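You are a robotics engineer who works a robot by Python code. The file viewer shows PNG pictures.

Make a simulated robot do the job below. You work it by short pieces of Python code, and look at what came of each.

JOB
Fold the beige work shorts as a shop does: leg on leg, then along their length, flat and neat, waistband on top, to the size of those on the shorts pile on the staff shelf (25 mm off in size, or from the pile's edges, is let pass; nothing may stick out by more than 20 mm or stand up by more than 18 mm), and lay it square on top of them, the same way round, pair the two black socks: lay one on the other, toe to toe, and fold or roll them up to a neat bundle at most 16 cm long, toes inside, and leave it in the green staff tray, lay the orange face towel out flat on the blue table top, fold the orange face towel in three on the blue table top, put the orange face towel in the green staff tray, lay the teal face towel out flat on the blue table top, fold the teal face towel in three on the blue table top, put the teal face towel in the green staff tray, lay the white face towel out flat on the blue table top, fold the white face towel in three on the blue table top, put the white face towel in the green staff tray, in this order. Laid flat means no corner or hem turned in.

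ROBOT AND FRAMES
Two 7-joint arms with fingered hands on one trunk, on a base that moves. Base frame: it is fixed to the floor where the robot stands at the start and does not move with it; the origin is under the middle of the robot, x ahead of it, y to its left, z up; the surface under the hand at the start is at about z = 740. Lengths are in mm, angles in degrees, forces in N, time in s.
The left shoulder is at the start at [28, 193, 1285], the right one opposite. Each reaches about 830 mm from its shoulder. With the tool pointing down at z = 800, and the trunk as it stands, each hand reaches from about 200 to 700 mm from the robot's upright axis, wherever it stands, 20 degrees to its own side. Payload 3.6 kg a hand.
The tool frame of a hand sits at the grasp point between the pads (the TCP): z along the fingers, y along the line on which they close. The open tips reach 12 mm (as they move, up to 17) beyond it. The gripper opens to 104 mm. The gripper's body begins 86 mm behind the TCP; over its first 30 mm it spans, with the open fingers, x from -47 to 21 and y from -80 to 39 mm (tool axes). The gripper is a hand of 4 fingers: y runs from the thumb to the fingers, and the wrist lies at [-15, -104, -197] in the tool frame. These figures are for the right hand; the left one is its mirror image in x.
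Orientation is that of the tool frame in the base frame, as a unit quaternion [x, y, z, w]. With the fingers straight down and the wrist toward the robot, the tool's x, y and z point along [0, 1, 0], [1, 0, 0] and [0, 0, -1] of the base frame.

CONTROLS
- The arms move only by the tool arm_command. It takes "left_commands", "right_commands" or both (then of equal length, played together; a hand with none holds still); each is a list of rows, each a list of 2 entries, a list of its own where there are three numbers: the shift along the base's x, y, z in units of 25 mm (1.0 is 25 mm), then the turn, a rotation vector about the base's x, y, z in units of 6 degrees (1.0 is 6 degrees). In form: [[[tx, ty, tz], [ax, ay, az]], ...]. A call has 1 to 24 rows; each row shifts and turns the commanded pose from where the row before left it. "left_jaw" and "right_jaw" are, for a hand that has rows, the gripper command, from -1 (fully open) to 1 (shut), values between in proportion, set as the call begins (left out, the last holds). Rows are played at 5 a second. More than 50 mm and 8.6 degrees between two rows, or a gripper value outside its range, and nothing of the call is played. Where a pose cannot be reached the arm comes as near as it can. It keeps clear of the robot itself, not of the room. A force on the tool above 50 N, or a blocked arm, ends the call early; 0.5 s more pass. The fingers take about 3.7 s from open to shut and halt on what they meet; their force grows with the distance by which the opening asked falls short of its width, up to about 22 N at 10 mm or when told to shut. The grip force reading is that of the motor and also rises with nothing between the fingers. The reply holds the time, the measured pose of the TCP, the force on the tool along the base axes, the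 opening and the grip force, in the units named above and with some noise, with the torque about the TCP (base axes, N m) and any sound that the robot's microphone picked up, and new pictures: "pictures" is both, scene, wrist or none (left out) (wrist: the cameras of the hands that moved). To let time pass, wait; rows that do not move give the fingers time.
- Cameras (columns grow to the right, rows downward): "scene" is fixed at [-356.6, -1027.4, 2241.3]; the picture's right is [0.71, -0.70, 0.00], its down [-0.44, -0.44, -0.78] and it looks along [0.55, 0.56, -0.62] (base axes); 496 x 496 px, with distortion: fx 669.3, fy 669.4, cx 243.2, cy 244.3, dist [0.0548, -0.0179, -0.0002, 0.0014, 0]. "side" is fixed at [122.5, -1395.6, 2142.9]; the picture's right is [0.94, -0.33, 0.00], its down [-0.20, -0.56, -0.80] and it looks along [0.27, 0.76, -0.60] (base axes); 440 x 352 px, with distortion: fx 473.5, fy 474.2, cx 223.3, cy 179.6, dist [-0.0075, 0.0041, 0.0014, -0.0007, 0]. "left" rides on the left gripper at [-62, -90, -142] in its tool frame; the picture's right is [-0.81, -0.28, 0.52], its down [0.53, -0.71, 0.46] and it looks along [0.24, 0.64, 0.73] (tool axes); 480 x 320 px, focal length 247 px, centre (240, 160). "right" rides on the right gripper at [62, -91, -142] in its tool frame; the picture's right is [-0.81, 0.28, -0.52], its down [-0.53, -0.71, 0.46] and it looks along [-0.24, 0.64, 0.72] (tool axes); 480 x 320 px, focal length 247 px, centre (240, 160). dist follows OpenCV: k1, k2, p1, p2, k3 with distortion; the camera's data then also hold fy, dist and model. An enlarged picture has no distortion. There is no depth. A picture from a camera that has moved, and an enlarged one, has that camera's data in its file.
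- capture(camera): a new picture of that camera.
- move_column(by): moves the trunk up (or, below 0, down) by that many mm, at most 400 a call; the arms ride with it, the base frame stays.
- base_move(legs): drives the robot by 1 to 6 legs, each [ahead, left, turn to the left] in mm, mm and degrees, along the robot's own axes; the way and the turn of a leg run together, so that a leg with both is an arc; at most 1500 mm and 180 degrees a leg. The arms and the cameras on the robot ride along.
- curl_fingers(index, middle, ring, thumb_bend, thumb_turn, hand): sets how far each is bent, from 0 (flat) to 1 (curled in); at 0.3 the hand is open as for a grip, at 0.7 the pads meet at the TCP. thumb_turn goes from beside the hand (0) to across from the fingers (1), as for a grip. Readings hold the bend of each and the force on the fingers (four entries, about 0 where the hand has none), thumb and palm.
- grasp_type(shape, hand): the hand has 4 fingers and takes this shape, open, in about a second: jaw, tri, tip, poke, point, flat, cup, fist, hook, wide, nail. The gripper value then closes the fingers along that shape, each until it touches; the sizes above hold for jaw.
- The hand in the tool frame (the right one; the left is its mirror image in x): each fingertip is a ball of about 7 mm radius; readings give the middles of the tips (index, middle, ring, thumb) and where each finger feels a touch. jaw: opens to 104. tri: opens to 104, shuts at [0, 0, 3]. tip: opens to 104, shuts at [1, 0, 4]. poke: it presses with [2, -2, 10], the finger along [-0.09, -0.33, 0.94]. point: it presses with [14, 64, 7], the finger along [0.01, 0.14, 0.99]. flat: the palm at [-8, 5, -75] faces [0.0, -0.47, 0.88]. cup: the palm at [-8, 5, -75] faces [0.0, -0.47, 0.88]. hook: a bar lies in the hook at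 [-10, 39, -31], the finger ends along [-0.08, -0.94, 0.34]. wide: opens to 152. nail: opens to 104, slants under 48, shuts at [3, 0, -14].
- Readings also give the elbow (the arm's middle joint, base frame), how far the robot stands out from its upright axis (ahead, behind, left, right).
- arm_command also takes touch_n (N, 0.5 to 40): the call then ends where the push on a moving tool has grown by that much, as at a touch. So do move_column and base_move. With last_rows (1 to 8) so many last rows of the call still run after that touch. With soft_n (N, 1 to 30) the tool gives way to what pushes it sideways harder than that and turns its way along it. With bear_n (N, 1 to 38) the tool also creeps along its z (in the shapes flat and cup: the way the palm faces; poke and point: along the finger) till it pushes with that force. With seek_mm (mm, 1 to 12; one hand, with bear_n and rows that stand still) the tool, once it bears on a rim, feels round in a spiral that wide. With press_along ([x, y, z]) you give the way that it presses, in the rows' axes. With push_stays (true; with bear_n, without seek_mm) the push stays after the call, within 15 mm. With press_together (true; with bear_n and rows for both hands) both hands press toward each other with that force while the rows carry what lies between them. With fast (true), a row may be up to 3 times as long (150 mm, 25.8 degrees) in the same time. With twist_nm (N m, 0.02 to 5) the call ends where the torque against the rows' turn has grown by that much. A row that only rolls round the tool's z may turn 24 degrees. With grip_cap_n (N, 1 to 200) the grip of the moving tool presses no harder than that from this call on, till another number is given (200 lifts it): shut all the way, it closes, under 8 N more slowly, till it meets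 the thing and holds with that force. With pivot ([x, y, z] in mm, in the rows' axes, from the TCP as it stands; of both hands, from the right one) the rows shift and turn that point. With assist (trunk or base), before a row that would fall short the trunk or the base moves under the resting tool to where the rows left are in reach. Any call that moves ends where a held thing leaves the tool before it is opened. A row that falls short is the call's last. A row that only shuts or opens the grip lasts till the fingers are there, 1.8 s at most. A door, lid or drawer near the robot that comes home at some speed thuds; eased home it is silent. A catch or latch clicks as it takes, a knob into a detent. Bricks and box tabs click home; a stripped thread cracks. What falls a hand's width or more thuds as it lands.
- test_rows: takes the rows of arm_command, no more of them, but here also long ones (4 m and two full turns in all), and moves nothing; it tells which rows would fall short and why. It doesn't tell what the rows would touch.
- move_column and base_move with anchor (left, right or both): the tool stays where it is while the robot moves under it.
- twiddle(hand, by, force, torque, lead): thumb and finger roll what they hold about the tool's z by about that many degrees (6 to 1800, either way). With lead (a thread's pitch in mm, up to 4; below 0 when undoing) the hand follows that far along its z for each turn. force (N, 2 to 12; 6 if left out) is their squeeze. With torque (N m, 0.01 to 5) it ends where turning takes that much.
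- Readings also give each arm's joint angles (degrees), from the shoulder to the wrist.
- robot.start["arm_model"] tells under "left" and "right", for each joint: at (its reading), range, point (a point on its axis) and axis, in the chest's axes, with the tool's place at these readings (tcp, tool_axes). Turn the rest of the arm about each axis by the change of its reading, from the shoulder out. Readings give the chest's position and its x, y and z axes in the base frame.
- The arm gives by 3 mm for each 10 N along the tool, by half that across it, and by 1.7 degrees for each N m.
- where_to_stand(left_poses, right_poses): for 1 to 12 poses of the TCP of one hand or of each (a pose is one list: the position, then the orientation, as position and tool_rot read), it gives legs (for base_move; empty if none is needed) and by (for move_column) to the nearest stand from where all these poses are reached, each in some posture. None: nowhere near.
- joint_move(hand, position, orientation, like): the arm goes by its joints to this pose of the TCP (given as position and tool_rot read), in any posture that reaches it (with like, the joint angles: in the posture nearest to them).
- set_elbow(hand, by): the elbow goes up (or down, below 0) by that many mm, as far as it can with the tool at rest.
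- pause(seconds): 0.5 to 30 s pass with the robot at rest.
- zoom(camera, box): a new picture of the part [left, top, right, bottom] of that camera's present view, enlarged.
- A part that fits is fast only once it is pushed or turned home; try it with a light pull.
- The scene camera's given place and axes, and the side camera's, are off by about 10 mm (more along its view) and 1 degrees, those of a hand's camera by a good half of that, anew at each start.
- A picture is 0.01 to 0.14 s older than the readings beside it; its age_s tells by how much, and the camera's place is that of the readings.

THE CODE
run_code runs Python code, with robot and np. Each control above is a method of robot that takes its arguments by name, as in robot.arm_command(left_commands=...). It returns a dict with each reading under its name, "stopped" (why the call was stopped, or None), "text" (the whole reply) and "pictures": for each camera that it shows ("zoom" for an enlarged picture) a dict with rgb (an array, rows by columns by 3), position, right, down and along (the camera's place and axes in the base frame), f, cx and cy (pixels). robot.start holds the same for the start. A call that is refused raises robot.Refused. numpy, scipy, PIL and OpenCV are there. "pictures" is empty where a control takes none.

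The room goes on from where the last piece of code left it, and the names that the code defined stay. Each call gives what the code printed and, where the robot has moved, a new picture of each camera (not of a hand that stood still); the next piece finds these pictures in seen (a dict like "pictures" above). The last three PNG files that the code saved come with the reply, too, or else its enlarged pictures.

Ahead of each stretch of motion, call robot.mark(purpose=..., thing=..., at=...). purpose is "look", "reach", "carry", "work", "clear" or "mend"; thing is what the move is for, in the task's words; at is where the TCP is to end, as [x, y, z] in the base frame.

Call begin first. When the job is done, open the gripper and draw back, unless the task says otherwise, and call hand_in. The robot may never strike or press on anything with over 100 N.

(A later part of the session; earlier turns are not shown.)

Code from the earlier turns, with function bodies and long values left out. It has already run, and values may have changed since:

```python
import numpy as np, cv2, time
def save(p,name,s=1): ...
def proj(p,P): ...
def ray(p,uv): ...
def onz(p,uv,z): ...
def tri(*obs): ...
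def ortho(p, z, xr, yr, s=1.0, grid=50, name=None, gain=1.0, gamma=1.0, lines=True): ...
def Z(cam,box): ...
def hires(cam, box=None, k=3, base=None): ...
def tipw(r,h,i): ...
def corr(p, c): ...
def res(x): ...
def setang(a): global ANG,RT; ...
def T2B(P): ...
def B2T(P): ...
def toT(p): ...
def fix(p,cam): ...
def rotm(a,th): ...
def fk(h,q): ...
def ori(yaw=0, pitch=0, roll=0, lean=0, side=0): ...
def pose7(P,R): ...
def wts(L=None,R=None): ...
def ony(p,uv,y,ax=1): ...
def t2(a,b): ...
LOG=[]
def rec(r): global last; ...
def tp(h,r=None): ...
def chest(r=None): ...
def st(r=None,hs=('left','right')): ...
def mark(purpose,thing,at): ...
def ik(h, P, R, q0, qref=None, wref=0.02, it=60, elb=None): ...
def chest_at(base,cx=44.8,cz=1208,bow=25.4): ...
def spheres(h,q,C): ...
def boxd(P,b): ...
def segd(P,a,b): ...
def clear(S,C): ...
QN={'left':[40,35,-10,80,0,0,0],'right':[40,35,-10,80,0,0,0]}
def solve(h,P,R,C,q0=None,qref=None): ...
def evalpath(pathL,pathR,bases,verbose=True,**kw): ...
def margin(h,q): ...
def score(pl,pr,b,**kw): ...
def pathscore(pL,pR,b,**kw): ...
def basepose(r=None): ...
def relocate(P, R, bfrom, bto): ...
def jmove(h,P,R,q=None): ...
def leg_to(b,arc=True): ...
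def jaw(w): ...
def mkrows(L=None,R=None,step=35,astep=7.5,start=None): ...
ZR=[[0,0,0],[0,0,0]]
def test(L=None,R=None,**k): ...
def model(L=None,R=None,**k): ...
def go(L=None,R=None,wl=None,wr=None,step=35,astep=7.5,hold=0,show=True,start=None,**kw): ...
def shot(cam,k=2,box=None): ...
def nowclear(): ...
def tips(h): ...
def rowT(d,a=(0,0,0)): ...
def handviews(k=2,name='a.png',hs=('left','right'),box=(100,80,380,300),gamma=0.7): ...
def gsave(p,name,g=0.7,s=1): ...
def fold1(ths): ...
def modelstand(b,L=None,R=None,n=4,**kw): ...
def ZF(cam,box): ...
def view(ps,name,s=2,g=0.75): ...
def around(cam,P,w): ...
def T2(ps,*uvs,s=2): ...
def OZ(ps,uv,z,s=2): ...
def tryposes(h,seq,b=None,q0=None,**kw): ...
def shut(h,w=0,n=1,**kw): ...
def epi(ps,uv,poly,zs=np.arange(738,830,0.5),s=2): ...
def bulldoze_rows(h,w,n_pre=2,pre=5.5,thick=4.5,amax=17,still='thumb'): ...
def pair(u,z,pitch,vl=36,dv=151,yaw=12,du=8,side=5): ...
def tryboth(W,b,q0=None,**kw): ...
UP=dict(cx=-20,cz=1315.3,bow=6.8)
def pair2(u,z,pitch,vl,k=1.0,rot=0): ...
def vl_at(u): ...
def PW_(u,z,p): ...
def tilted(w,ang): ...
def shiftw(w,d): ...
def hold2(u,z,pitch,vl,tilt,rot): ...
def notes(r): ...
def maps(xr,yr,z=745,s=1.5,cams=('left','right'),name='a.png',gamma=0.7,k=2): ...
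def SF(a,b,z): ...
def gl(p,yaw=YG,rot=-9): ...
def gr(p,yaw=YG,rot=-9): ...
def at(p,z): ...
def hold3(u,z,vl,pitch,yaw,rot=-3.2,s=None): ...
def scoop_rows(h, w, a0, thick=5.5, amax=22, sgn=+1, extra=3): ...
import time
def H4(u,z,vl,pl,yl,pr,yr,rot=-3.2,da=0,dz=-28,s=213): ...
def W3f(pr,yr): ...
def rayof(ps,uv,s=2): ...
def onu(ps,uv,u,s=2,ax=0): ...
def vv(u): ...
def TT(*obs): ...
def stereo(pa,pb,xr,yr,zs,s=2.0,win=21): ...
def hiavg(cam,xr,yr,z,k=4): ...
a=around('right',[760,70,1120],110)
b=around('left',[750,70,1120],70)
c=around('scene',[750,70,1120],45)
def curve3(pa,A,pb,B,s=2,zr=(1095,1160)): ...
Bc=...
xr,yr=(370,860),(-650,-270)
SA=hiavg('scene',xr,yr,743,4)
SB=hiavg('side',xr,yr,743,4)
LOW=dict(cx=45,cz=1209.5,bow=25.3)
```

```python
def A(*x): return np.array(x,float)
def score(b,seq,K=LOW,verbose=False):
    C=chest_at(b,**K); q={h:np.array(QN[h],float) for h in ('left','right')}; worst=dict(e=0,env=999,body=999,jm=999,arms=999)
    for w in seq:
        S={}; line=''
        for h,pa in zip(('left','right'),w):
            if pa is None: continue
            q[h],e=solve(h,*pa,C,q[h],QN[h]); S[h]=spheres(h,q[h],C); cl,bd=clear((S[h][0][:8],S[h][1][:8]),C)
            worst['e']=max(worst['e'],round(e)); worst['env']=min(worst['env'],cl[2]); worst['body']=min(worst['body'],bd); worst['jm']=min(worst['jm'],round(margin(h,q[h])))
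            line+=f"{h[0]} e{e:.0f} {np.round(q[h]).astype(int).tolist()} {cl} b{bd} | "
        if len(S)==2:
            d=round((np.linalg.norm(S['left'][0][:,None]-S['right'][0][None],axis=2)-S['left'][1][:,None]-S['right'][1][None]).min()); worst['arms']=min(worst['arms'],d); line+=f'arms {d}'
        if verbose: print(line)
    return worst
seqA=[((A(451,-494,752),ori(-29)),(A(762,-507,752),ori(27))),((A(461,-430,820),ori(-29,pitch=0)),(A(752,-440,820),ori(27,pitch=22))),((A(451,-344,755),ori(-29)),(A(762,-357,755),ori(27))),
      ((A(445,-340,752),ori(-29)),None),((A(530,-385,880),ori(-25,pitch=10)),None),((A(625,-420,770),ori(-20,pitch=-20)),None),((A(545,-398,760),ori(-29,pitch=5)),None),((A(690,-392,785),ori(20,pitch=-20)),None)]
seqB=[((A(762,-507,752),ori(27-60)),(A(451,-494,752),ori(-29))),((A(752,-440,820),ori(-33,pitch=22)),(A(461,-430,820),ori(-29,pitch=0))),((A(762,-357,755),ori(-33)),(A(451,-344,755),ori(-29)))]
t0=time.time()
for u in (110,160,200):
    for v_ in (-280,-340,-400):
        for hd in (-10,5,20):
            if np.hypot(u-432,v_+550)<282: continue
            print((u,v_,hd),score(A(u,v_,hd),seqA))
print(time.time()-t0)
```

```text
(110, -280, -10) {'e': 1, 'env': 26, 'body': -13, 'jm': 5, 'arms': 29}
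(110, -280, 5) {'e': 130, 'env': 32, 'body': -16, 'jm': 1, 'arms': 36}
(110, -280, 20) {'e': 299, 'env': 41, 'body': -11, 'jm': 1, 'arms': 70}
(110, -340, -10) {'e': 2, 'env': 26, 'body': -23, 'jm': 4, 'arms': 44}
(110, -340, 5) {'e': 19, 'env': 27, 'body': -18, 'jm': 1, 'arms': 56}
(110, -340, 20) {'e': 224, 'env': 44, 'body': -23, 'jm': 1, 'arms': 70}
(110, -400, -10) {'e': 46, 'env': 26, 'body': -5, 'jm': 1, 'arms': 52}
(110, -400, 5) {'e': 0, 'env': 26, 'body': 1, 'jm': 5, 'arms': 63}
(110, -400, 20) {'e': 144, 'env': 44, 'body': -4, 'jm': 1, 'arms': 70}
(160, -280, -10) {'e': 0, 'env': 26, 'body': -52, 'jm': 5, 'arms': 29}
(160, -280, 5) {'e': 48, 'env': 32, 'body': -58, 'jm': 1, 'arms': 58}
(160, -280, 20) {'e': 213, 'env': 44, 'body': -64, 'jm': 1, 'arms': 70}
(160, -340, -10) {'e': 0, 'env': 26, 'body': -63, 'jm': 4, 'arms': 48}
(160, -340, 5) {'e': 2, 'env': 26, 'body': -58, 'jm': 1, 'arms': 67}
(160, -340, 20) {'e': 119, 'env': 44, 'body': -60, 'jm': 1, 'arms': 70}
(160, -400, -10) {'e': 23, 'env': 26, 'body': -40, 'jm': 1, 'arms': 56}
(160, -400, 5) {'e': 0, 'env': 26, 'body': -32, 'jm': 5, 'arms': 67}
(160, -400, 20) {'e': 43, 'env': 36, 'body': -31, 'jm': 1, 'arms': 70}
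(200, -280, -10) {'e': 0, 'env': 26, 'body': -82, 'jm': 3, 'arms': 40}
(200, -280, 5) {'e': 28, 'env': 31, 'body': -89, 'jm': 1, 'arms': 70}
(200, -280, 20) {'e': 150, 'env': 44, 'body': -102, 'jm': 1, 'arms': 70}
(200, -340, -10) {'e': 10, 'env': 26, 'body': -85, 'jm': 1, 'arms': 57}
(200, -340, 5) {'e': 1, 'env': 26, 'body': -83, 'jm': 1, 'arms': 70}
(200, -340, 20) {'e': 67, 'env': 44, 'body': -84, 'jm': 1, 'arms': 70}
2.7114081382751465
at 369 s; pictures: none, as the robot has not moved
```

```python
for b in ((110,-400,5),(70,-420,0),(110,-450,5)):
    print(b); score(A(*b),seqA,verbose=True)
seqB=[((A(762,-507,752),ori(-63)),(A(451,-494,752),ori(-29))),((A(762,-357,755),ori(-63)),(A(451,-344,755),ori(-29)))]
seqC=[((A(762,-507,752),ori(27)),(A(451,-494,752),ori(-29))),((A(762,-357,755),ori(27)),(A(451,-344,755),ori(-29)))]
for b in ((130,-250,-30),(160,-250,-40),(130,-350,-20),(160,-200,-45)):
    print(b,score(A(*b),seqB),score(A(*b),seqC))
```

```text
(110, -400, 5)
l e0 [17, -7, -44, 108, -15, -70, 7] ('table', 7, 79) b1 | r e0 [61, 14, -22, 61, 32, -55, -13] ('box', 7, 44) b167 | arms 77
l e0 [24, 3, -42, 125, -4, -86, 8] ('table', 7, 147) b53 | r e0 [51, 19, -27, 85, 24, -41, 3] ('shelf', 5, 91) b172 | arms 63
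l e0 [19, 21, -36, 124, 7, -69, 9] ('table', 7, 82) b86 | r e0 [67, -5, -21, 48, 13, -52, -4] ('shelf', 5, 66) b131 | arms 102
l e0 [18, 22, -36, 124, 7, -68, 10] ('table', 7, 79) b86 | 
l e0 [34, 9, -36, 128, 5, -83, 12] ('table', 2, 156) b102 | 
l e0 [57, -12, -29, 69, 4, -85, 7] ('shelf', 5, 77) b129 | 
l e0 [31, 9, -37, 107, 7, -64, 6] ('table', 7, 83) b95 | 
l e0 [68, -18, -18, 50, -11, -83, 40] ('shelf', 5, 26) b107 | 
(70, -420, 0)
l e0 [23, -2, -38, 108, -9, -71, 8] ('table', 7, 79) b37 | r e1 [79, -2, -10, 24, 25, -44, -30] ('box', 7, 45) b121 | arms 81
l e0 [30, 9, -36, 124, 4, -85, 11] ('table', 7, 147) b89 | r e0 [61, 7, -29, 66, 27, -36, -6] ('shelf', 5, 91) b155 | arms 56
l e0 [22, 26, -32, 121, 14, -67, 12] ('table', 7, 82) b111 | r e23 [87, -17, -20, 6, 16, -31, -10] ('shelf', 5, 71) b81 | arms 118
l e0 [21, 27, -31, 122, 13, -66, 12] ('table', 7, 79) b110 | 
l e0 [38, 17, -30, 126, 12, -80, 15] ('table', 2, 166) b134 | 
l e0 [62, -7, -25, 64, 8, -83, 5] ('shelf', 5, 77) b134 | 
l e0 [35, 14, -33, 104, 13, -63, 8] ('table', 7, 83) b120 | 
l e0 [74, -13, -13, 42, -9, -79, 38] ('shelf', 5, 26) b109 | 
(110, -450, 5)
l e0 [18, 2, -42, 115, -8, -71, 7] ('table', 7, 79) b27 | r e0 [62, 9, -23, 59, 26, -55, -9] ('box', 7, 44) b157 | arms 89
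l e0 [26, 13, -39, 130, 5, -85, 10] ('table', 7, 147) b80 | r e0 [51, 10, -27, 82, 17, -42, 4] ('shelf', 5, 91) b163 | arms 64
l e0 [19, 31, -34, 125, 15, -64, 11] ('table', 7, 82) b109 | r e0 [72, -12, -19, 37, 6, -47, -1] ('shelf', 5, 66) b113 | arms 113
l e0 [18, 32, -33, 126, 15, -63, 11] ('table', 7, 79) b107 | 
l e0 [35, 21, -33, 131, 14, -80, 15] ('table', 2, 167) b118 | 
l e0 [56, -5, -29, 75, 9, -87, 5] ('shelf', 5, 77) b143 | 
l e0 [32, 18, -36, 110, 14, -62, 7] ('table', 7, 83) b117 | 
l e0 [65, -14, -15, 58, -10, -85, 34] ('shelf', 5, 26) b119 | 
(130, -250, -30) {'e': 0, 'env': 41, 'body': -80, 'jm': 6, 'arms': 109} {'e': 19, 'env': 70, 'body': -80, 'jm': 6, 'arms': -29}
(160, -250, -40) {'e': 0, 'env': 43, 'body': -93, 'jm': 7, 'arms': 156} {'e': 0, 'env': 68, 'body': -93, 'jm': 7, 'arms': -60}
(130, -350, -20) {'e': 0, 'env': 53, 'body': -94, 'jm': 3, 'arms': 58} {'e': 1, 'env': 69, 'body': -94, 'jm': 3, 'arms': -54}
(160, -200, -45) {'e': 0, 'env': 40, 'body': -72, 'jm': 9, 'arms': 168} {'e': 0, 'env': 65, 'body': -72, 'jm': 9, 'arms': -37}
at 369 s; pictures: none, as the robot has not moved
```

```python
bK=A(110,-435,5)
modelstand(bK,n=4,**UP)
mark('reach','black socks',[451,-494,790])
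r=rec(robot.base_move(legs=[leg_to(bK)])); print(notes(r))
r=rec(robot.move_column(by=-104)); print(notes(r)); st()
RtL=ori(-38,pitch=1); RcR=ori(27,pitch=1)
pL,_=tp('left'); pR,_=tp('right')
WL=[(A(500,-330,960),ori(-45,pitch=10)),(A(452,-490,800),RtL)]
WR=[(A(640,-545,890),ori(30,pitch=20)),(A(755,-510,792),ori(27,pitch=6))]
model(WL,WR); test(WL,WR)
```

```text
l e=0 q=[61, 53, -18, 69, 96, -92, -54] (('shelf', 9, 83), 202) | r e=0 q=[40, 24, -27, 131, 29, -72, 19] (('tray', 9, 68), 137) | arms 322
l e=34 q=[96, 43, -28, 9, 79, -97, -91] (('shelf', 9, 86), 167) | r e=0 q=[49, 5, -40, 112, 12, -70, 22] (('tray', 9, 68), 145) | arms 235
l e=127 q=[97, 46, -25, 9, 72, -91, -98] (('shelf', 9, 96), 170) | r e=0 q=[59, -13, -44, 81, 3, -59, 26] (('tray', 9, 68), 124) | arms 199
l e=224 q=[97, 47, -22, 9, 66, -83, -106] (('shelf', 9, 117), 171) | r e=185 q=[86, -22, -57, 21, 8, -31, 44] (('tray', 10, 38), 73) | arms 271
[]
[]
t 375.6 stopped None | base [ 117.1 -443.5] 5.3 chest [ 158.6 -440.4 1208.9] bow 25.3 [-432.0, 104.0]
  left [ 538.8 -165.6 1068.7] y [0.6, -0.77, 0.23] z [0.14, -0.18, -0.97] F [0.7 0.4 0.4] w 3.2 gf 0.0 ff [0.1, 0.0, 0.0, 0.0, 0.1, 0.1] 
     el [ 226.5   36.4 1085. ] q [53.1, 62.5, -4.1, 116.1, 98.3, -77.3, -23.1]
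  right [ 540.3 -543.3 1001.2] y [0.73, 0.54, 0.43] z [0.26, 0.35, -0.9] F [0.7 0.3 0.2] w 2.9 gf 0.1 ff [0.1, 0.0, 0.1, 0.1, 0.0, 0.0] 
     el [ 245.3 -877.  1014. ] q [25.0, 53.7, -3.1, 143.8, 52.6, -55.1, 18.9]
model left env (64, 'table', 9, 12) body 94 err 0 jm 4 q [38.0, 16.0, -59.0, 122.0, 7.0, -78.0, 22.0]
model right env (46, 'box', 7, 12) body 140 err 0 jm 3 q [60.0, 21.0, -33.0, 75.0, 32.0, -54.0, 3.0]
test 13 every row is in reach
left fingertips at the last pose, as now bent (base frame): [[581.0, -345.0, 795.0], [588.0, -329.0, 795.0], [594.0, -314.0, 799.0], [566.0, -333.0, 796.0]]
right fingertips at the last pose, as now bent (base frame): [[873.0, -257.0, 788.0], [885.0, -268.0, 788.0], [897.0, -279.0, 792.0], [864.0, -274.0, 787.0]]
at 376 s; pictures: scene, right, left, side
```

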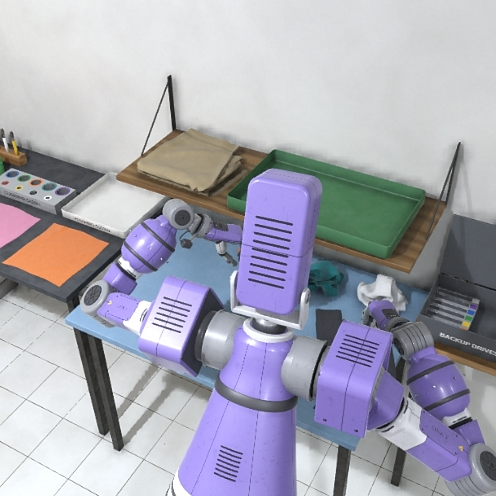

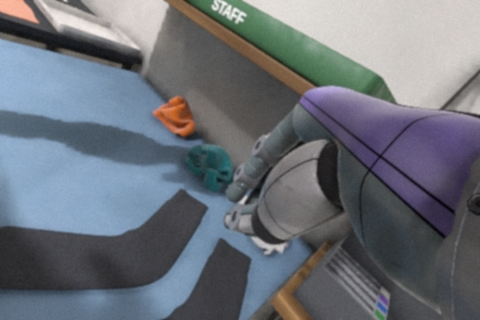

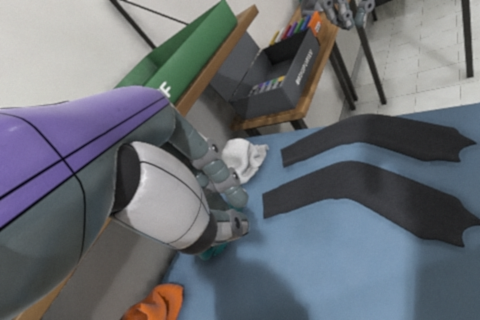

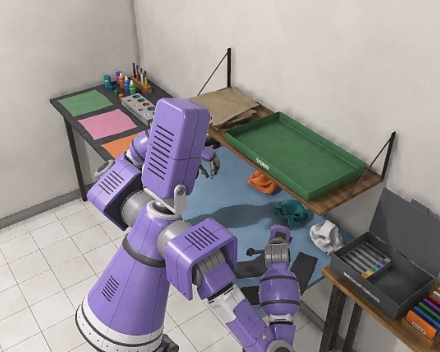

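```python
m0=shot('left',2)
go(WL,WR,wl=50,wr=50,step=35,hold=1); nowclear()
pl=shot('left',3); pr=shot('right',3)
save(np.hstack([ortho(m0,744,(370,860),(-650,-270),1.8,grid=25,gamma=0.5),ortho(pl,744,(370,615),(-590,-400),3.6,grid=25,gamma=0.5),ortho(pr,744,(615,860),(-600,-440),3.6,grid=25,gamma=0.5)]),'a.png')
```

```text
t 379.0 stopped None | base [ 117.  -443.5] 5.3 chest [ 158.6 -440.3 1208.9] bow 25.3 [-432.0, 104.0]
  left [ 451.4 -490.3  799.2] y [0.79, -0.62, 0.02] z [0.01, -0.01, -1.0] F [0.  0.  0.1] w 48.8 gf 0.1 ff [0.0, 0.1, 0.0, 0.1, 0.1, 0.1] 
     el [ 236.5 -173.7  906. ] q [38.4, 16.8, -58.9, 122.3, 7.1, -77.8, 22.3]
  right [ 754.3 -509.7  791.3] y [0.89, 0.45, 0.1] z [0.09, 0.05, -1.0] F [0.1 0.1 0.3] w 47.9 gf 0.1 ff [0.1, 0.0, 0.0, 0.0, 0.1, 0.1] 
     el [ 391.3 -707.3  970. ] q [60.0, 20.6, -33.2, 75.1, 32.4, -53.6, 2.6]
  clear left (('table', 7, 125), 94)
  clear right (('box', 7, 46), 175)
at 379 s; pictures: scene, right, left, side, a.png
```

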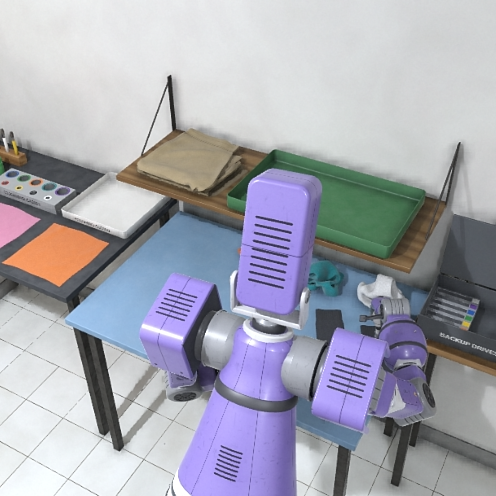

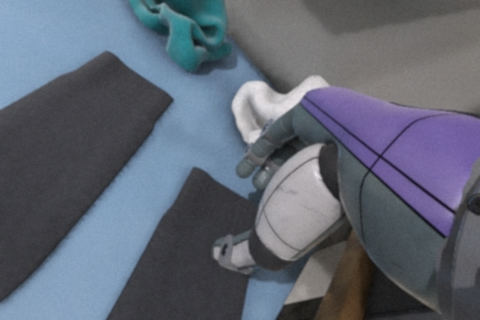

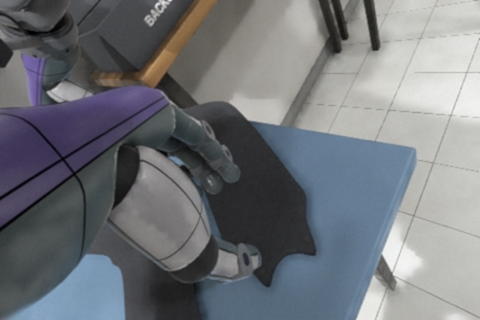

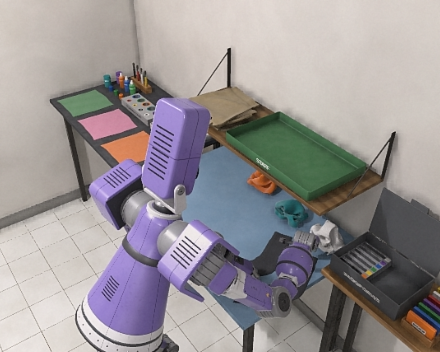

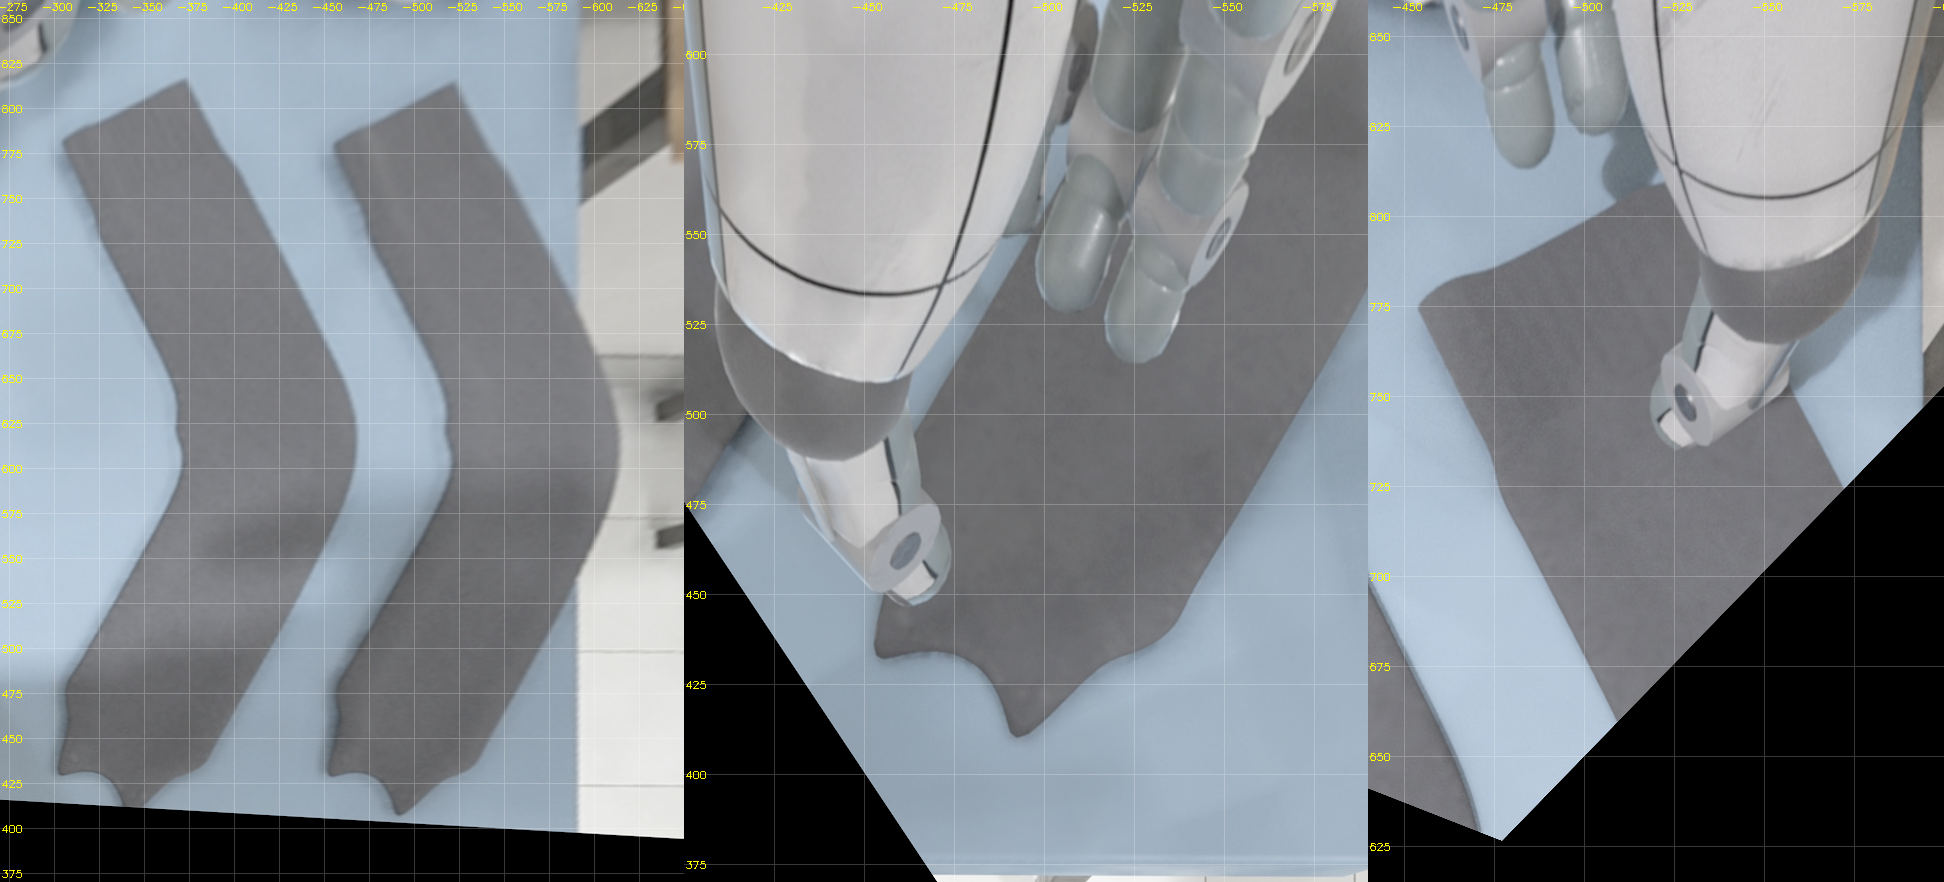

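```python
def toolpt(h,i): p,R=tp(h); return R.inv().apply(tips(h)[i]-p)
RtL=ori(-33,pitch=1.5); RcR=ori(27,pitch=-3)
PL=A(421.5,-474,752)-RtL.apply(toolpt('left',3)); PR=A(743,-514,754)-RcR.apply(toolpt('right',3)); print(PL,PR)
mark('reach','black socks',PL)
model([(PL,RtL)],[(PR,RcR)])
go([(PL+[0,0,12],RtL),(PL,RtL)],[(PR+[0,0,12],RcR),(PR,RcR)],step=16,show=False)
r=rec(robot.arm_command(left_commands=[rowT([0,0,-2]),ZR,ZR],right_commands=[rowT([0,0,-2]),ZR,ZR],bear_n=7,press_along=[0,0,-1])); print(notes(r)); st(); print(tips('left'),tips('right'))
view([ZF('left',[150,140,350,300]),ZF('right',[130,140,330,300])],'a.png',2,0.45)
```

```text
[ 448.8 -491.6  756. ] [ 772.5 -498.8  755. ]
model left env (21, 'table', 9, 1) body 90 err 0 jm 25 q [34.0, 16.0, -60.0, 116.0, -1.0, -71.0, 27.0]
model right env (18, 'table', 9, 1) body 155 err 0 jm 36 q [69.0, 13.0, -36.0, 54.0, 34.0, -54.0, -3.0]
['left_touch: [-, -, -, [-2.7, -36.7, 11.4]]', 'right_touch: [[9.7, 31.9, 12.2], [-8.7, 30.4, 12.2], -, -]']
t 381.1 stopped None | base [ 117.1 -443.5] 5.3 chest [ 157.3 -440.3 1209.1] bow 25.2 [-432.0, 104.0]
  left [ 449.3 -491.9  752.8] y [0.84, -0.55, 0.03] z [0.03, -0.02, -1.0] F [0.5 0.7 9.9] w 50.0 gf 0.1 ff [0.1, 0.0, 0.0, 0.0, 9.0, 0.0] 
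     el [ 211.  -178.5  899. ] q [33.5, 16.2, -59.7, 115.5, -0.9, -69.9, 26.4]
  right [ 774.  -498.3  752.1] y [0.89, 0.46, -0.04] z [-0.03, -0.02, -1.0] F [-1.4 -1.1  8.1] w 48.3 gf 0.0 ff [5.8, 1.9, 0.0, 0.0, 0.0, 0.0] 
     el [ 427.8 -659.9  993. ] q [68.9, 12.4, -36.0, 52.7, 34.0, -51.8, -3.4]
[[ 472.7 -514.5  749.3]
 [ 481.8 -500.   749.8]
 [ 491.8 -485.6  753.8]
 [ 422.1 -474.2  748.7]] [[ 797.9 -479.7  747. ]
 [ 807.  -493.9  746.8]
 [ 814.8 -508.   751.1]
 [ 744.6 -513.5  750.6]]
offsets [0, 960, 1920]
at 381 s; pictures: scene, right, left, side, a.png
```

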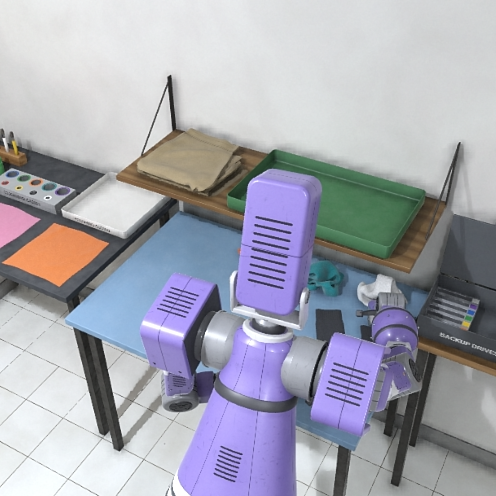

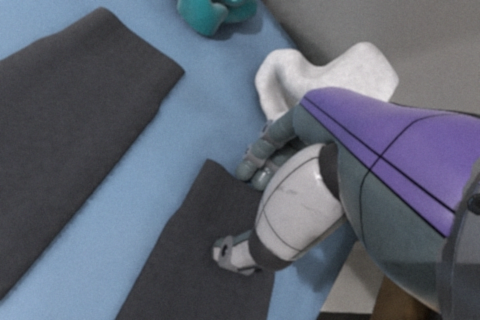

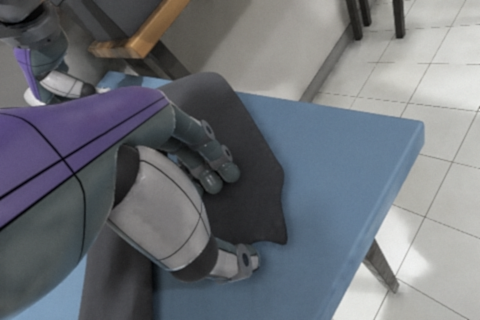

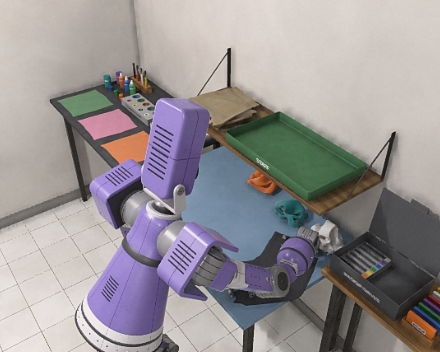

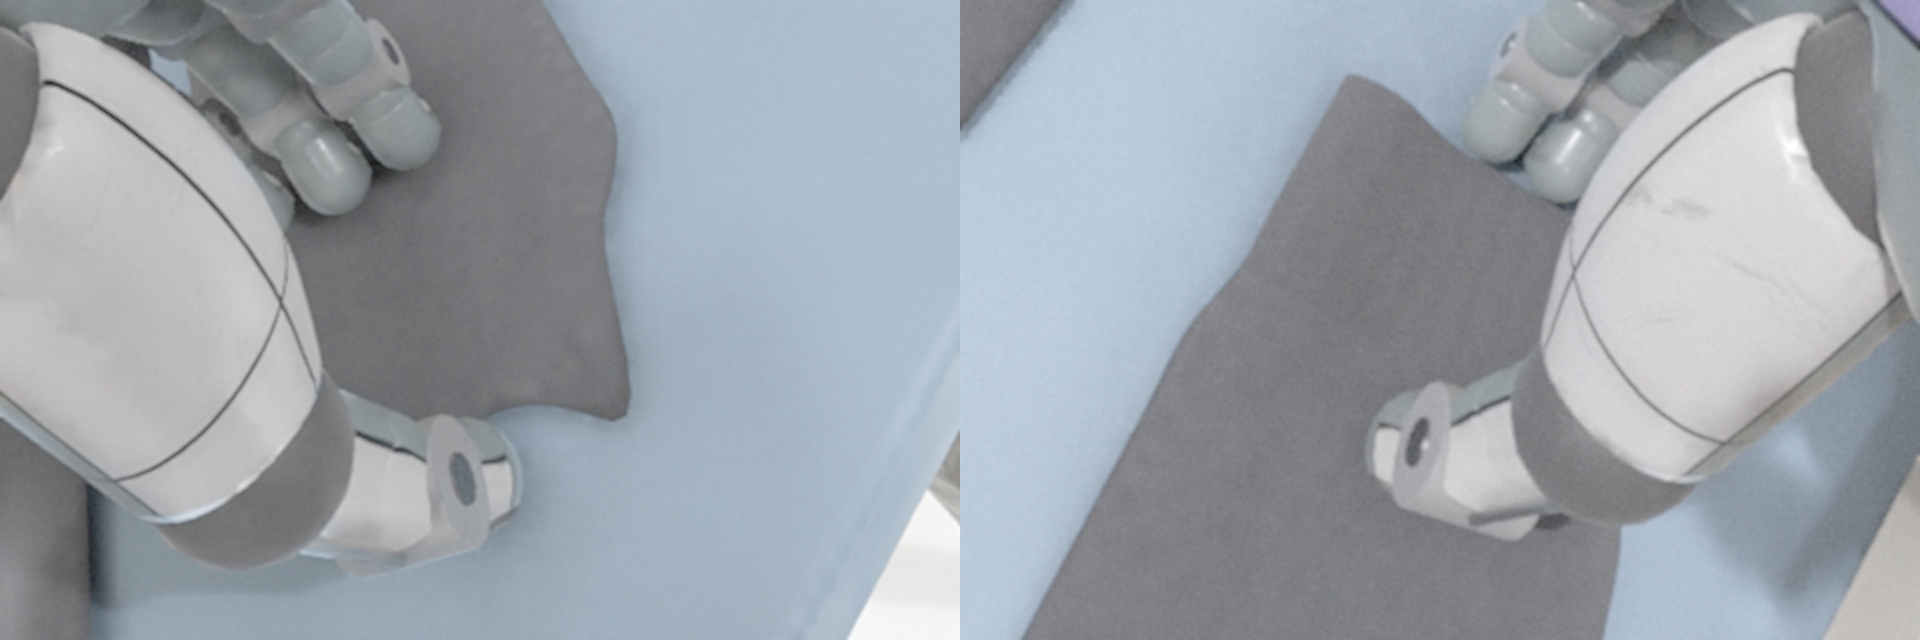

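```python
def scoop2(h,w,thick,sgn,amax=12,extra=3,lead=0):
    # keeps the still digit in place; pitch follows asin(thick/d) (sgn +1: thumb sweeps, -1: fingers sweep)
    p,R=tp(h); M=R.as_matrix(); x=M[:,0].copy(); x[2]=0; x/=np.linalg.norm(x); y=M[:,1].copy(); y[2]=0; y/=np.linalg.norm(y)
    a=sgn*np.degrees(np.arcsin(M[2,1])); n=int(np.ceil(w/5.6)); rows=[]
    for i in range(n):
        d=14+w*(1-(i+1)/n); an=min(np.degrees(np.arcsin(min(thick/d,1))),amax)
        rows.append(rowT(sgn*y*w/2/n,-sgn*x*(an-a))); a=an
    return rows+[ZR]*extra
mark('work','black socks',[470,-505,755])
rl=scoop2('left',49,1.2,+1); rr=scoop2('right',49,1.8,-1)
r=rec(robot.arm_command(left_commands=rl,right_commands=rr,left_jaw=1,right_jaw=1,bear_n=7,press_along=[0,0,-1])); print(notes(r)); st(); print(tips('left'),tips('right'))
view([ZF('left',[150,140,350,300]),ZF('right',[130,140,330,300])],'a.png',2,0.45)
view([shot('left',2),shot('right',2)],'b.png',1,0.55)
```

```text
['left_touch: [-, -, -, [-0.9, -14.8, 12.7]]', 'right_touch: [[3.0, 8.1, 11.6], -, -, -]']
t 384.0 stopped None | base [ 117.1 -443.5] 5.3 chest [ 157.6 -440.5 1209. ] bow 25.3 [-432.0, 104.0]
  left [ 468.9 -505.9  754.1] y [0.84, -0.54, 0.08] z [0.07, -0.04, -1.0] F [-0.7  0.   5.4] w 0.0 gf 22.2 ff [0.0, 0.0, 0.0, 0.1, 2.2, 0.0] 
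     el [ 218.9 -190.3  898. ] q [34.7, 14.0, -59.5, 112.2, -2.2, -66.8, 26.3]
  right [ 751.7 -509.9  752.5] y [0.88, 0.45, -0.14] z [-0.12, -0.06, -0.99] F [-0.4 -1.7  7.7] w 0.0 gf 22.7 ff [0.9, 0.0, 0.0, 0.0, 0.1, 0.0] 
     el [ 425.4 -667.5  992. ] q [68.4, 14.0, -36.5, 56.5, 34.0, -59.9, -1.5]
[[ 466.4 -511.4  751. ]
 [ 476.9 -497.2  750.7]
 [ 483.1 -482.4  753.7]
 [ 462.1 -498.7  749.5]] [[ 752.1 -502.1  746.9]
 [ 757.  -522.   749.3]
 [ 763.8 -534.9  752.2]
 [ 743.  -512.8  750.2]]
offsets [0, 960, 1920]
offsets [0, 960, 1920]
at 384 s; pictures: scene, right, left, side, a.png, b.png
```

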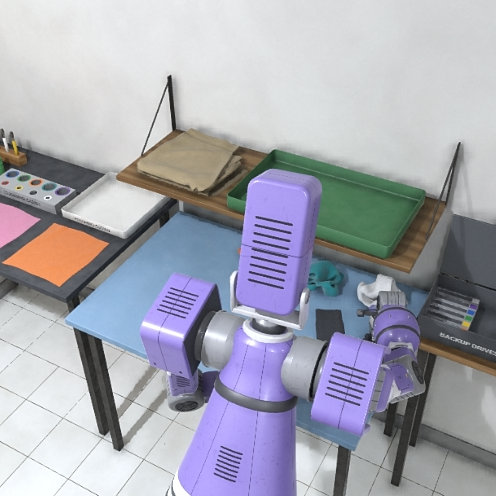

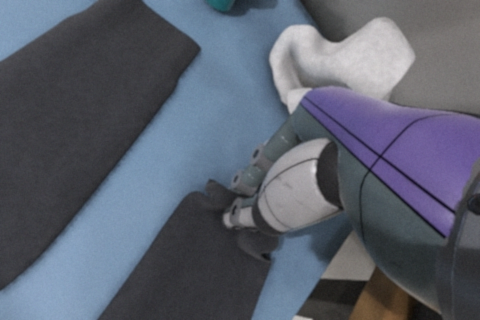

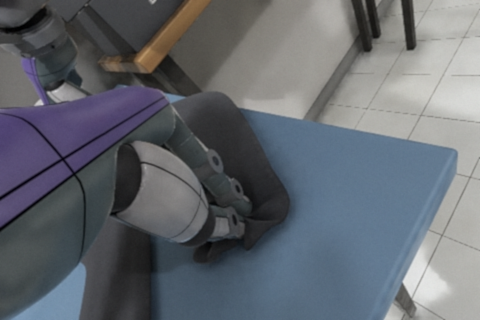

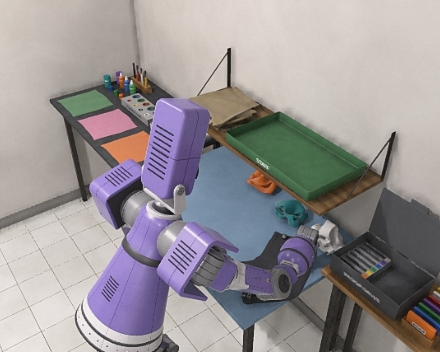

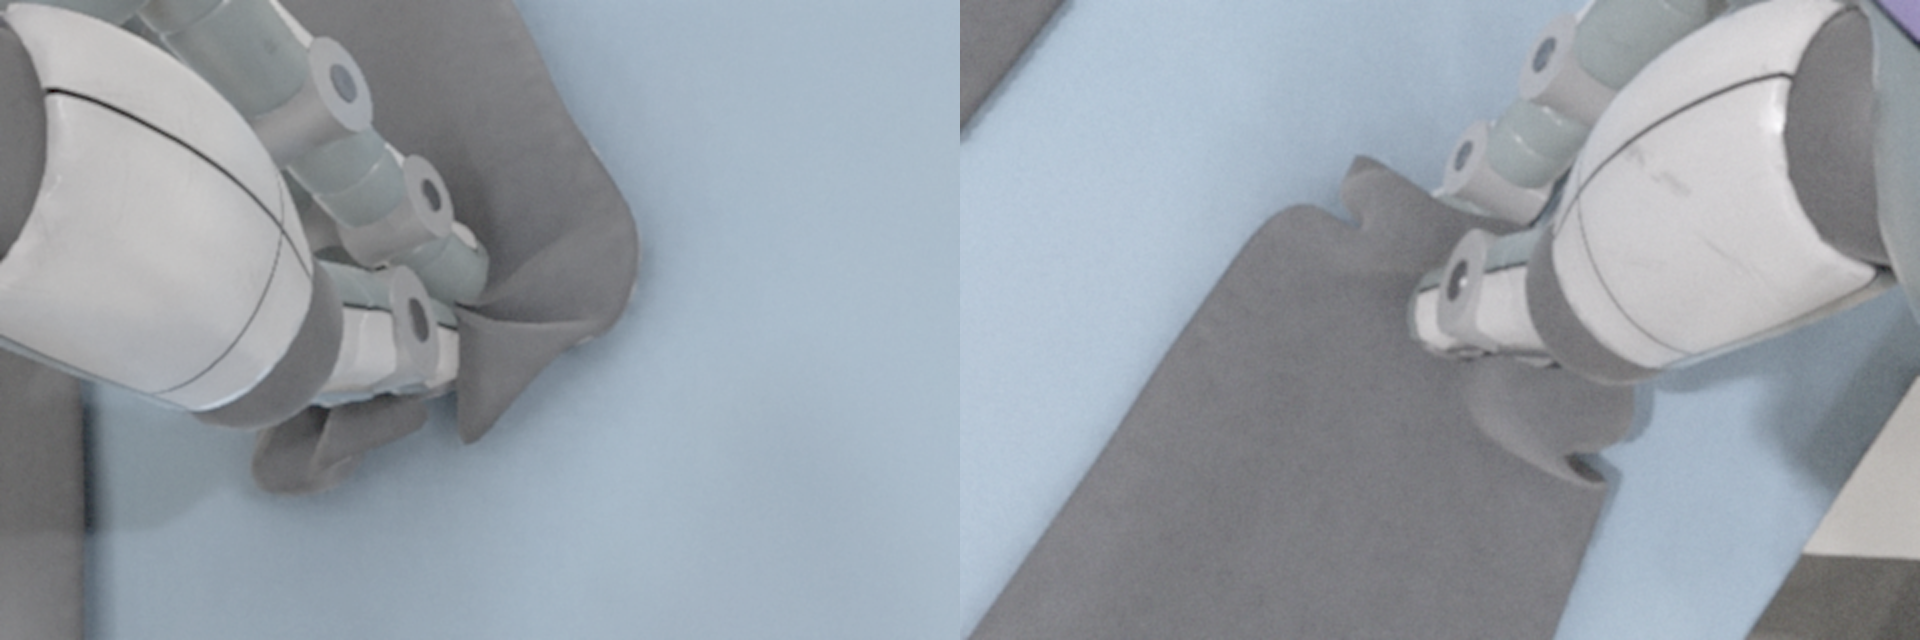

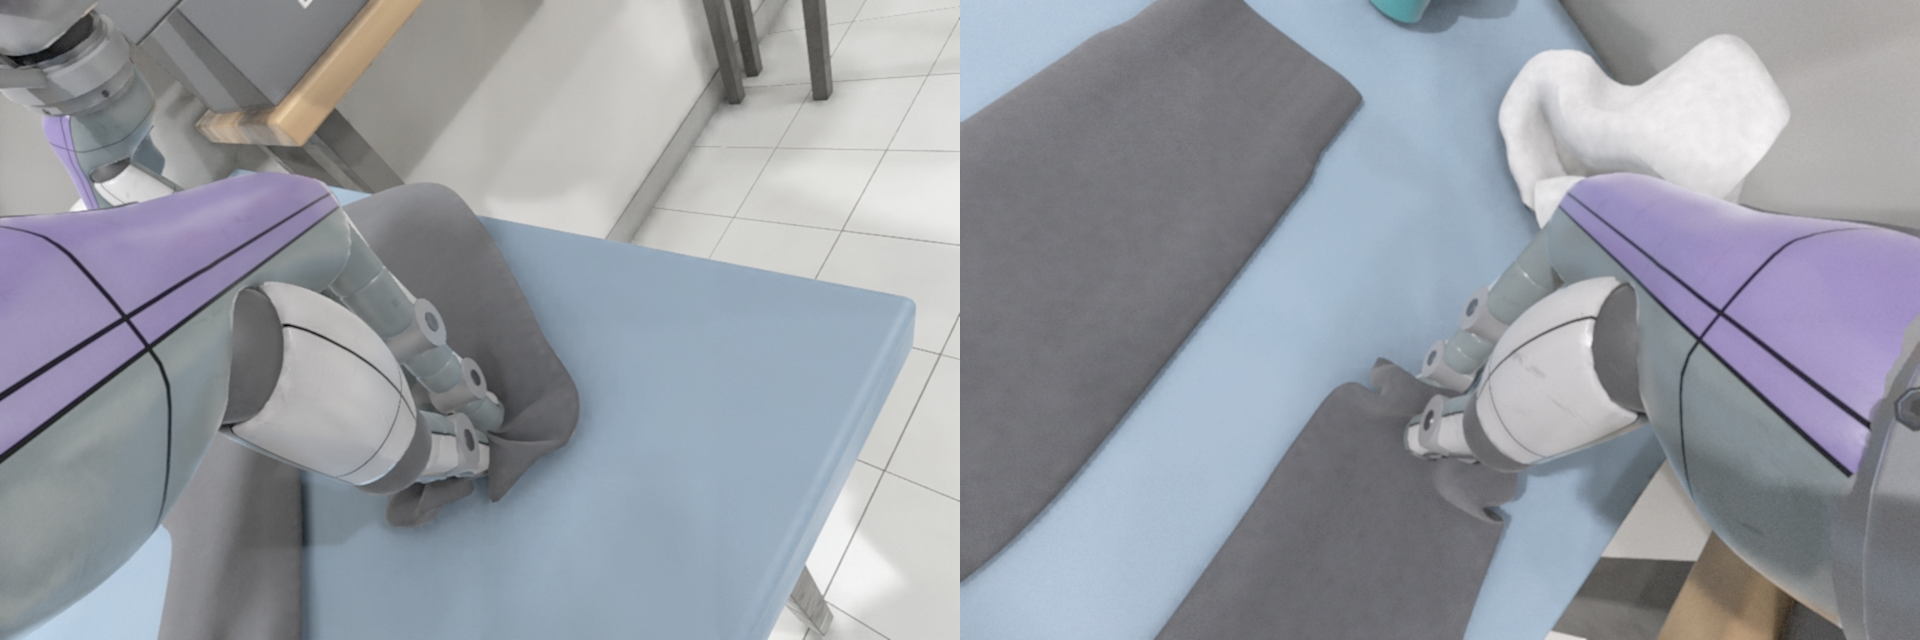

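```python
pL0,RL0=tp('left'); pR0,RR0=tp('right')
RLc=ori(-33,pitch=0); RRc=ori(27,pitch=8)
WL=[(pL0+[0,10,28],RLc),(pL0+[0,55,52],RLc),(pL0+[0,110,45],RLc)]
WR=[(pR0+[0,10,28],ori(27,pitch=0)),(pR0+[0,55,52],RRc),(pR0+[0,110,45],RRc)]
mark('carry','black socks',pL0+[0,150,4])
model(WL,WR)
go(WL,WR,step=16,hold=1); nowclear()
pl=shot('left',2); pr=shot('right',2)
view([pl,pr],'b.png',1,0.5)
view([around('side',[600,-430,760],130)],'a.png',2,0.5)
```

```text
model left env (40, 'table', 9, 0) body 100 err 0 jm 17 q [36.0, 30.0, -48.0, 127.0, 16.0, -74.0, 21.0]
model right env (37, 'table', 9, 0) body 155 err 0 jm 31 q [63.0, 8.0, -37.0, 70.0, 19.0, -53.0, 12.0]
t 386.8 stopped None | base [ 117.1 -443.5] 5.3 chest [ 158.7 -440.7 1208.9] bow 25.3 [-432.0, 104.0]
  left [ 469.3 -395.2  796.7] y [0.84, -0.55, 0.0] z [0.0, -0.01, -1.0] F [ 0.3 -0.1  0.2] w 0.0 gf 21.9 ff [0.1, 0.0, 0.1, 0.1, 0.0, 0.0] 
     el [ 212.4 -105.7  926. ] q [34.9, 29.6, -47.8, 127.2, 15.8, -73.6, 20.4]
  right [ 750.5 -400.3  792.1] y [0.88, 0.45, 0.13] z [0.12, 0.06, -0.99] F [0.  0.1 0.3] w 0.0 gf 22.1 ff [0.1, 0.0, 0.0, 0.1, 0.1, 0.0] 
     el [ 402.4 -633.3  966. ] q [62.4, 7.3, -37.2, 69.7, 17.8, -53.1, 12.3]
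  clear left (('table', 7, 123), 117)
  clear right (('shelf', 5, 60), 154)
offsets [0, 960, 1920]
offsets [0, 880]
at 387 s; pictures: scene, right, left, side, b.png, a.png
```

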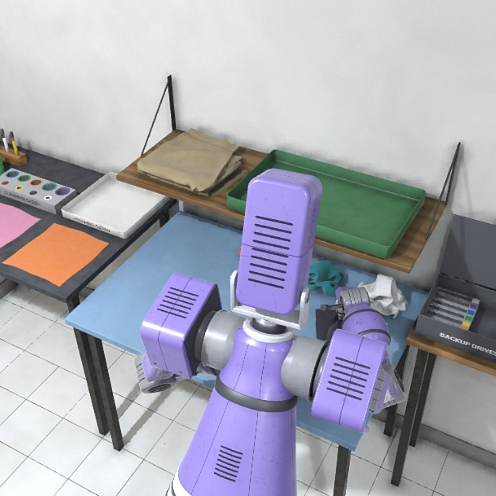

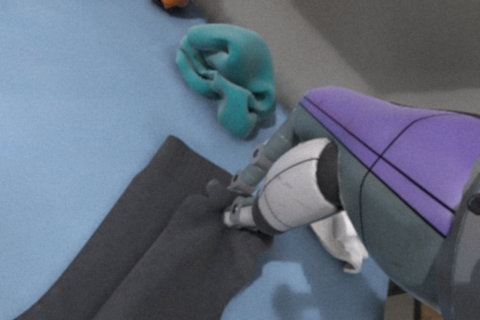

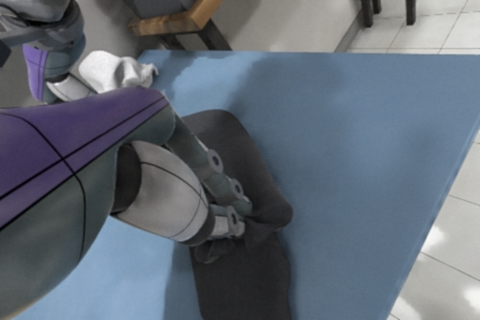

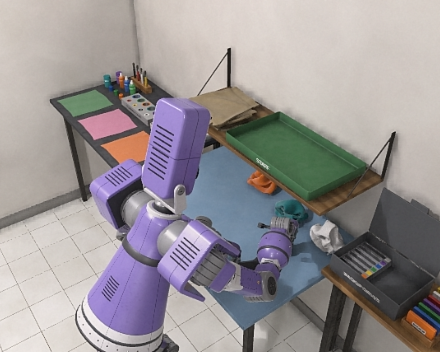

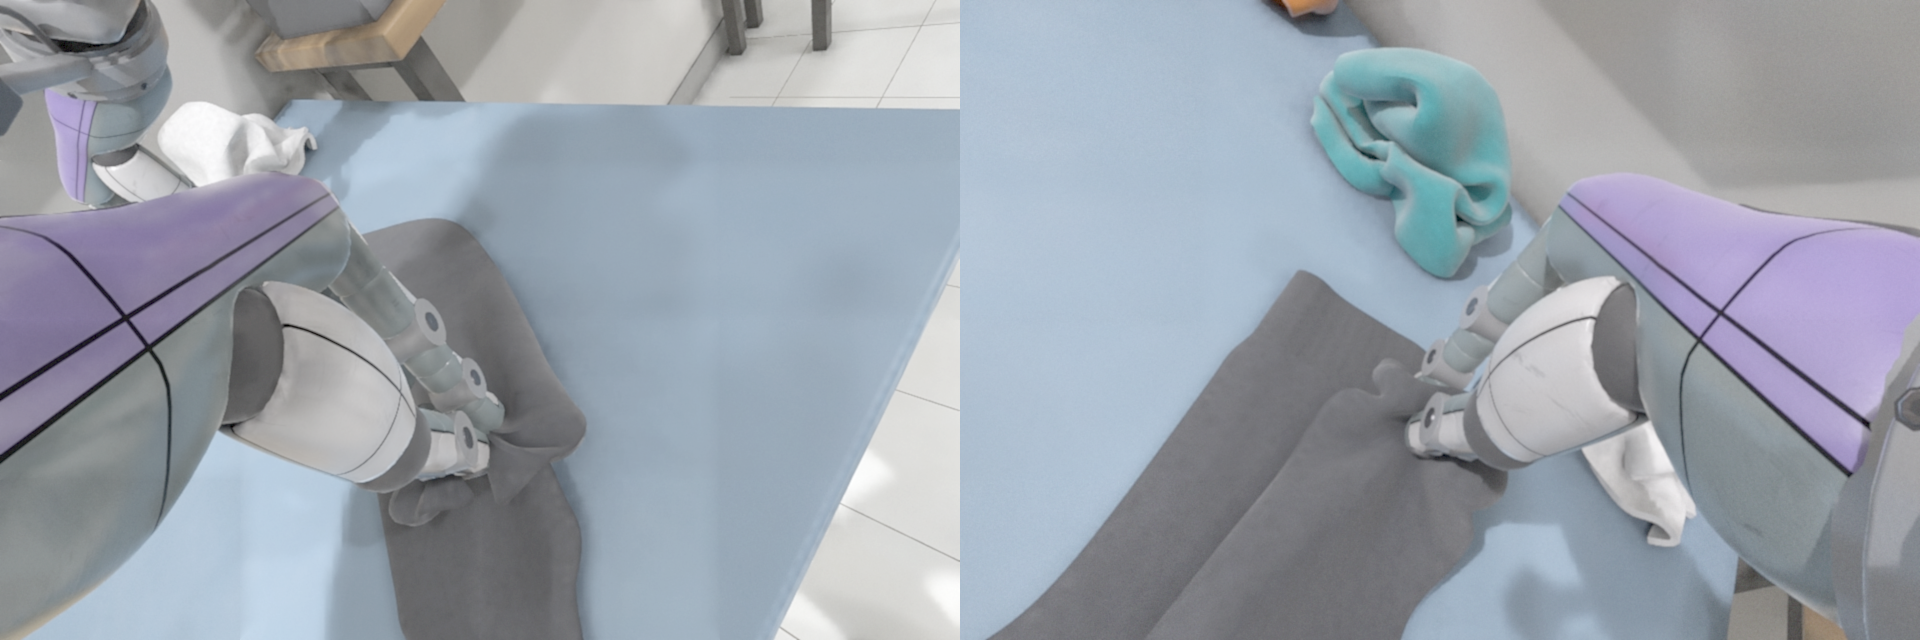

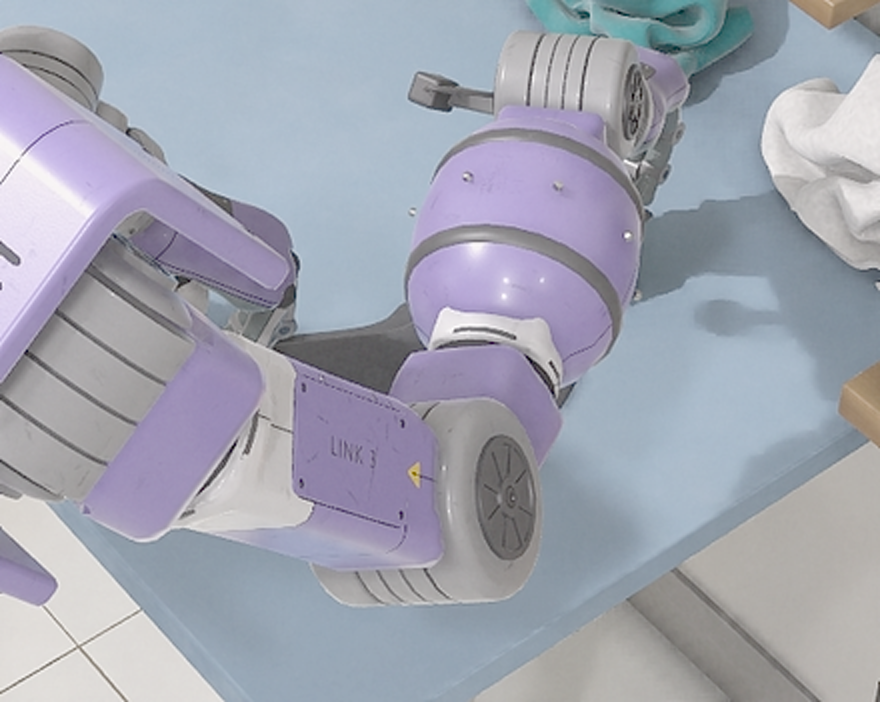

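```python
RRd=ori(27,pitch=-3)
WL=[(pL0+[0,132,18],RLc),(pL0+[0,147,7],RLc)]
WR=[(pR0+[0,132,18],ori(27,pitch=2)),(pR0+[0,147,7],RRd)]
go(WL,WR,step=12,hold=1); nowclear()
pl=shot('left',3); pr=shot('right',3)
def outline(im,xr,yr,s,pts,col=(255,0,0)):
    q=np.array([[(yr[1]-v_)*s,(xr[1]-u)*s] for u,v_ in pts]).round().astype(np.int32); cv2.polylines(im,[q],True,col,1); return im
S1=[(776,-305),(785,-325),(810,-376),(765,-402),(640,-466),(610,-473),(575,-466),(432,-385),(424,-366),(404,-345),(426,-328),(425,-306),(475,-310),(590,-373),(607,-374),(640,-369),(720,-329)]
xr,yr=(380,850),(-520,-270)
save(np.hstack([outline(ortho(p,745,xr,yr,2.2,grid=25,gamma=0.45),xr,yr,2.2,[(u+du,v_+dv) for u,v_ in S1]) for p,du,dv in ((pl,6,2),(pr,0,1))]),'a.png')
view([pl,pr],'b.png',0.66,0.5)
```

```text
t 388.5 stopped None | base [ 117.1 -443.5] 5.3 chest [ 158.5 -440.6 1209.1] bow 25.3 [-432.0, 104.0]
  left [ 469.  -358.5  760.3] y [0.84, -0.54, 0.0] z [-0.0, -0.0, -1.0] F [ 0.2 -0.2  0.4] w 0.0 gf 21.5 ff [0.0, 0.1, 0.1, 0.0, 0.0, 0.0] 
     el [193.  -76.8 940. ] q [31.8, 36.0, -46.7, 123.1, 17.7, -63.3, 19.5]
  right [ 751.9 -362.8  760. ] y [0.89, 0.46, -0.04] z [-0.04, -0.02, -1.0] F [-0.2 -0.4  0.3] w 0.0 gf 22.1 ff [0.0, 0.0, 0.0, 0.1, 0.0, 0.0] 
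     el [ 433.6 -575.9 1006.1] q [72.7, -2.4, -42.0, 45.9, 21.8, -52.2, 11.0]
  clear left (('table', 7, 87), 130)
  clear right (('shelf', 5, 57), 126)
offsets [0, 950, 1900]
at 388 s; pictures: scene, right, left, side, a.png, b.png
```

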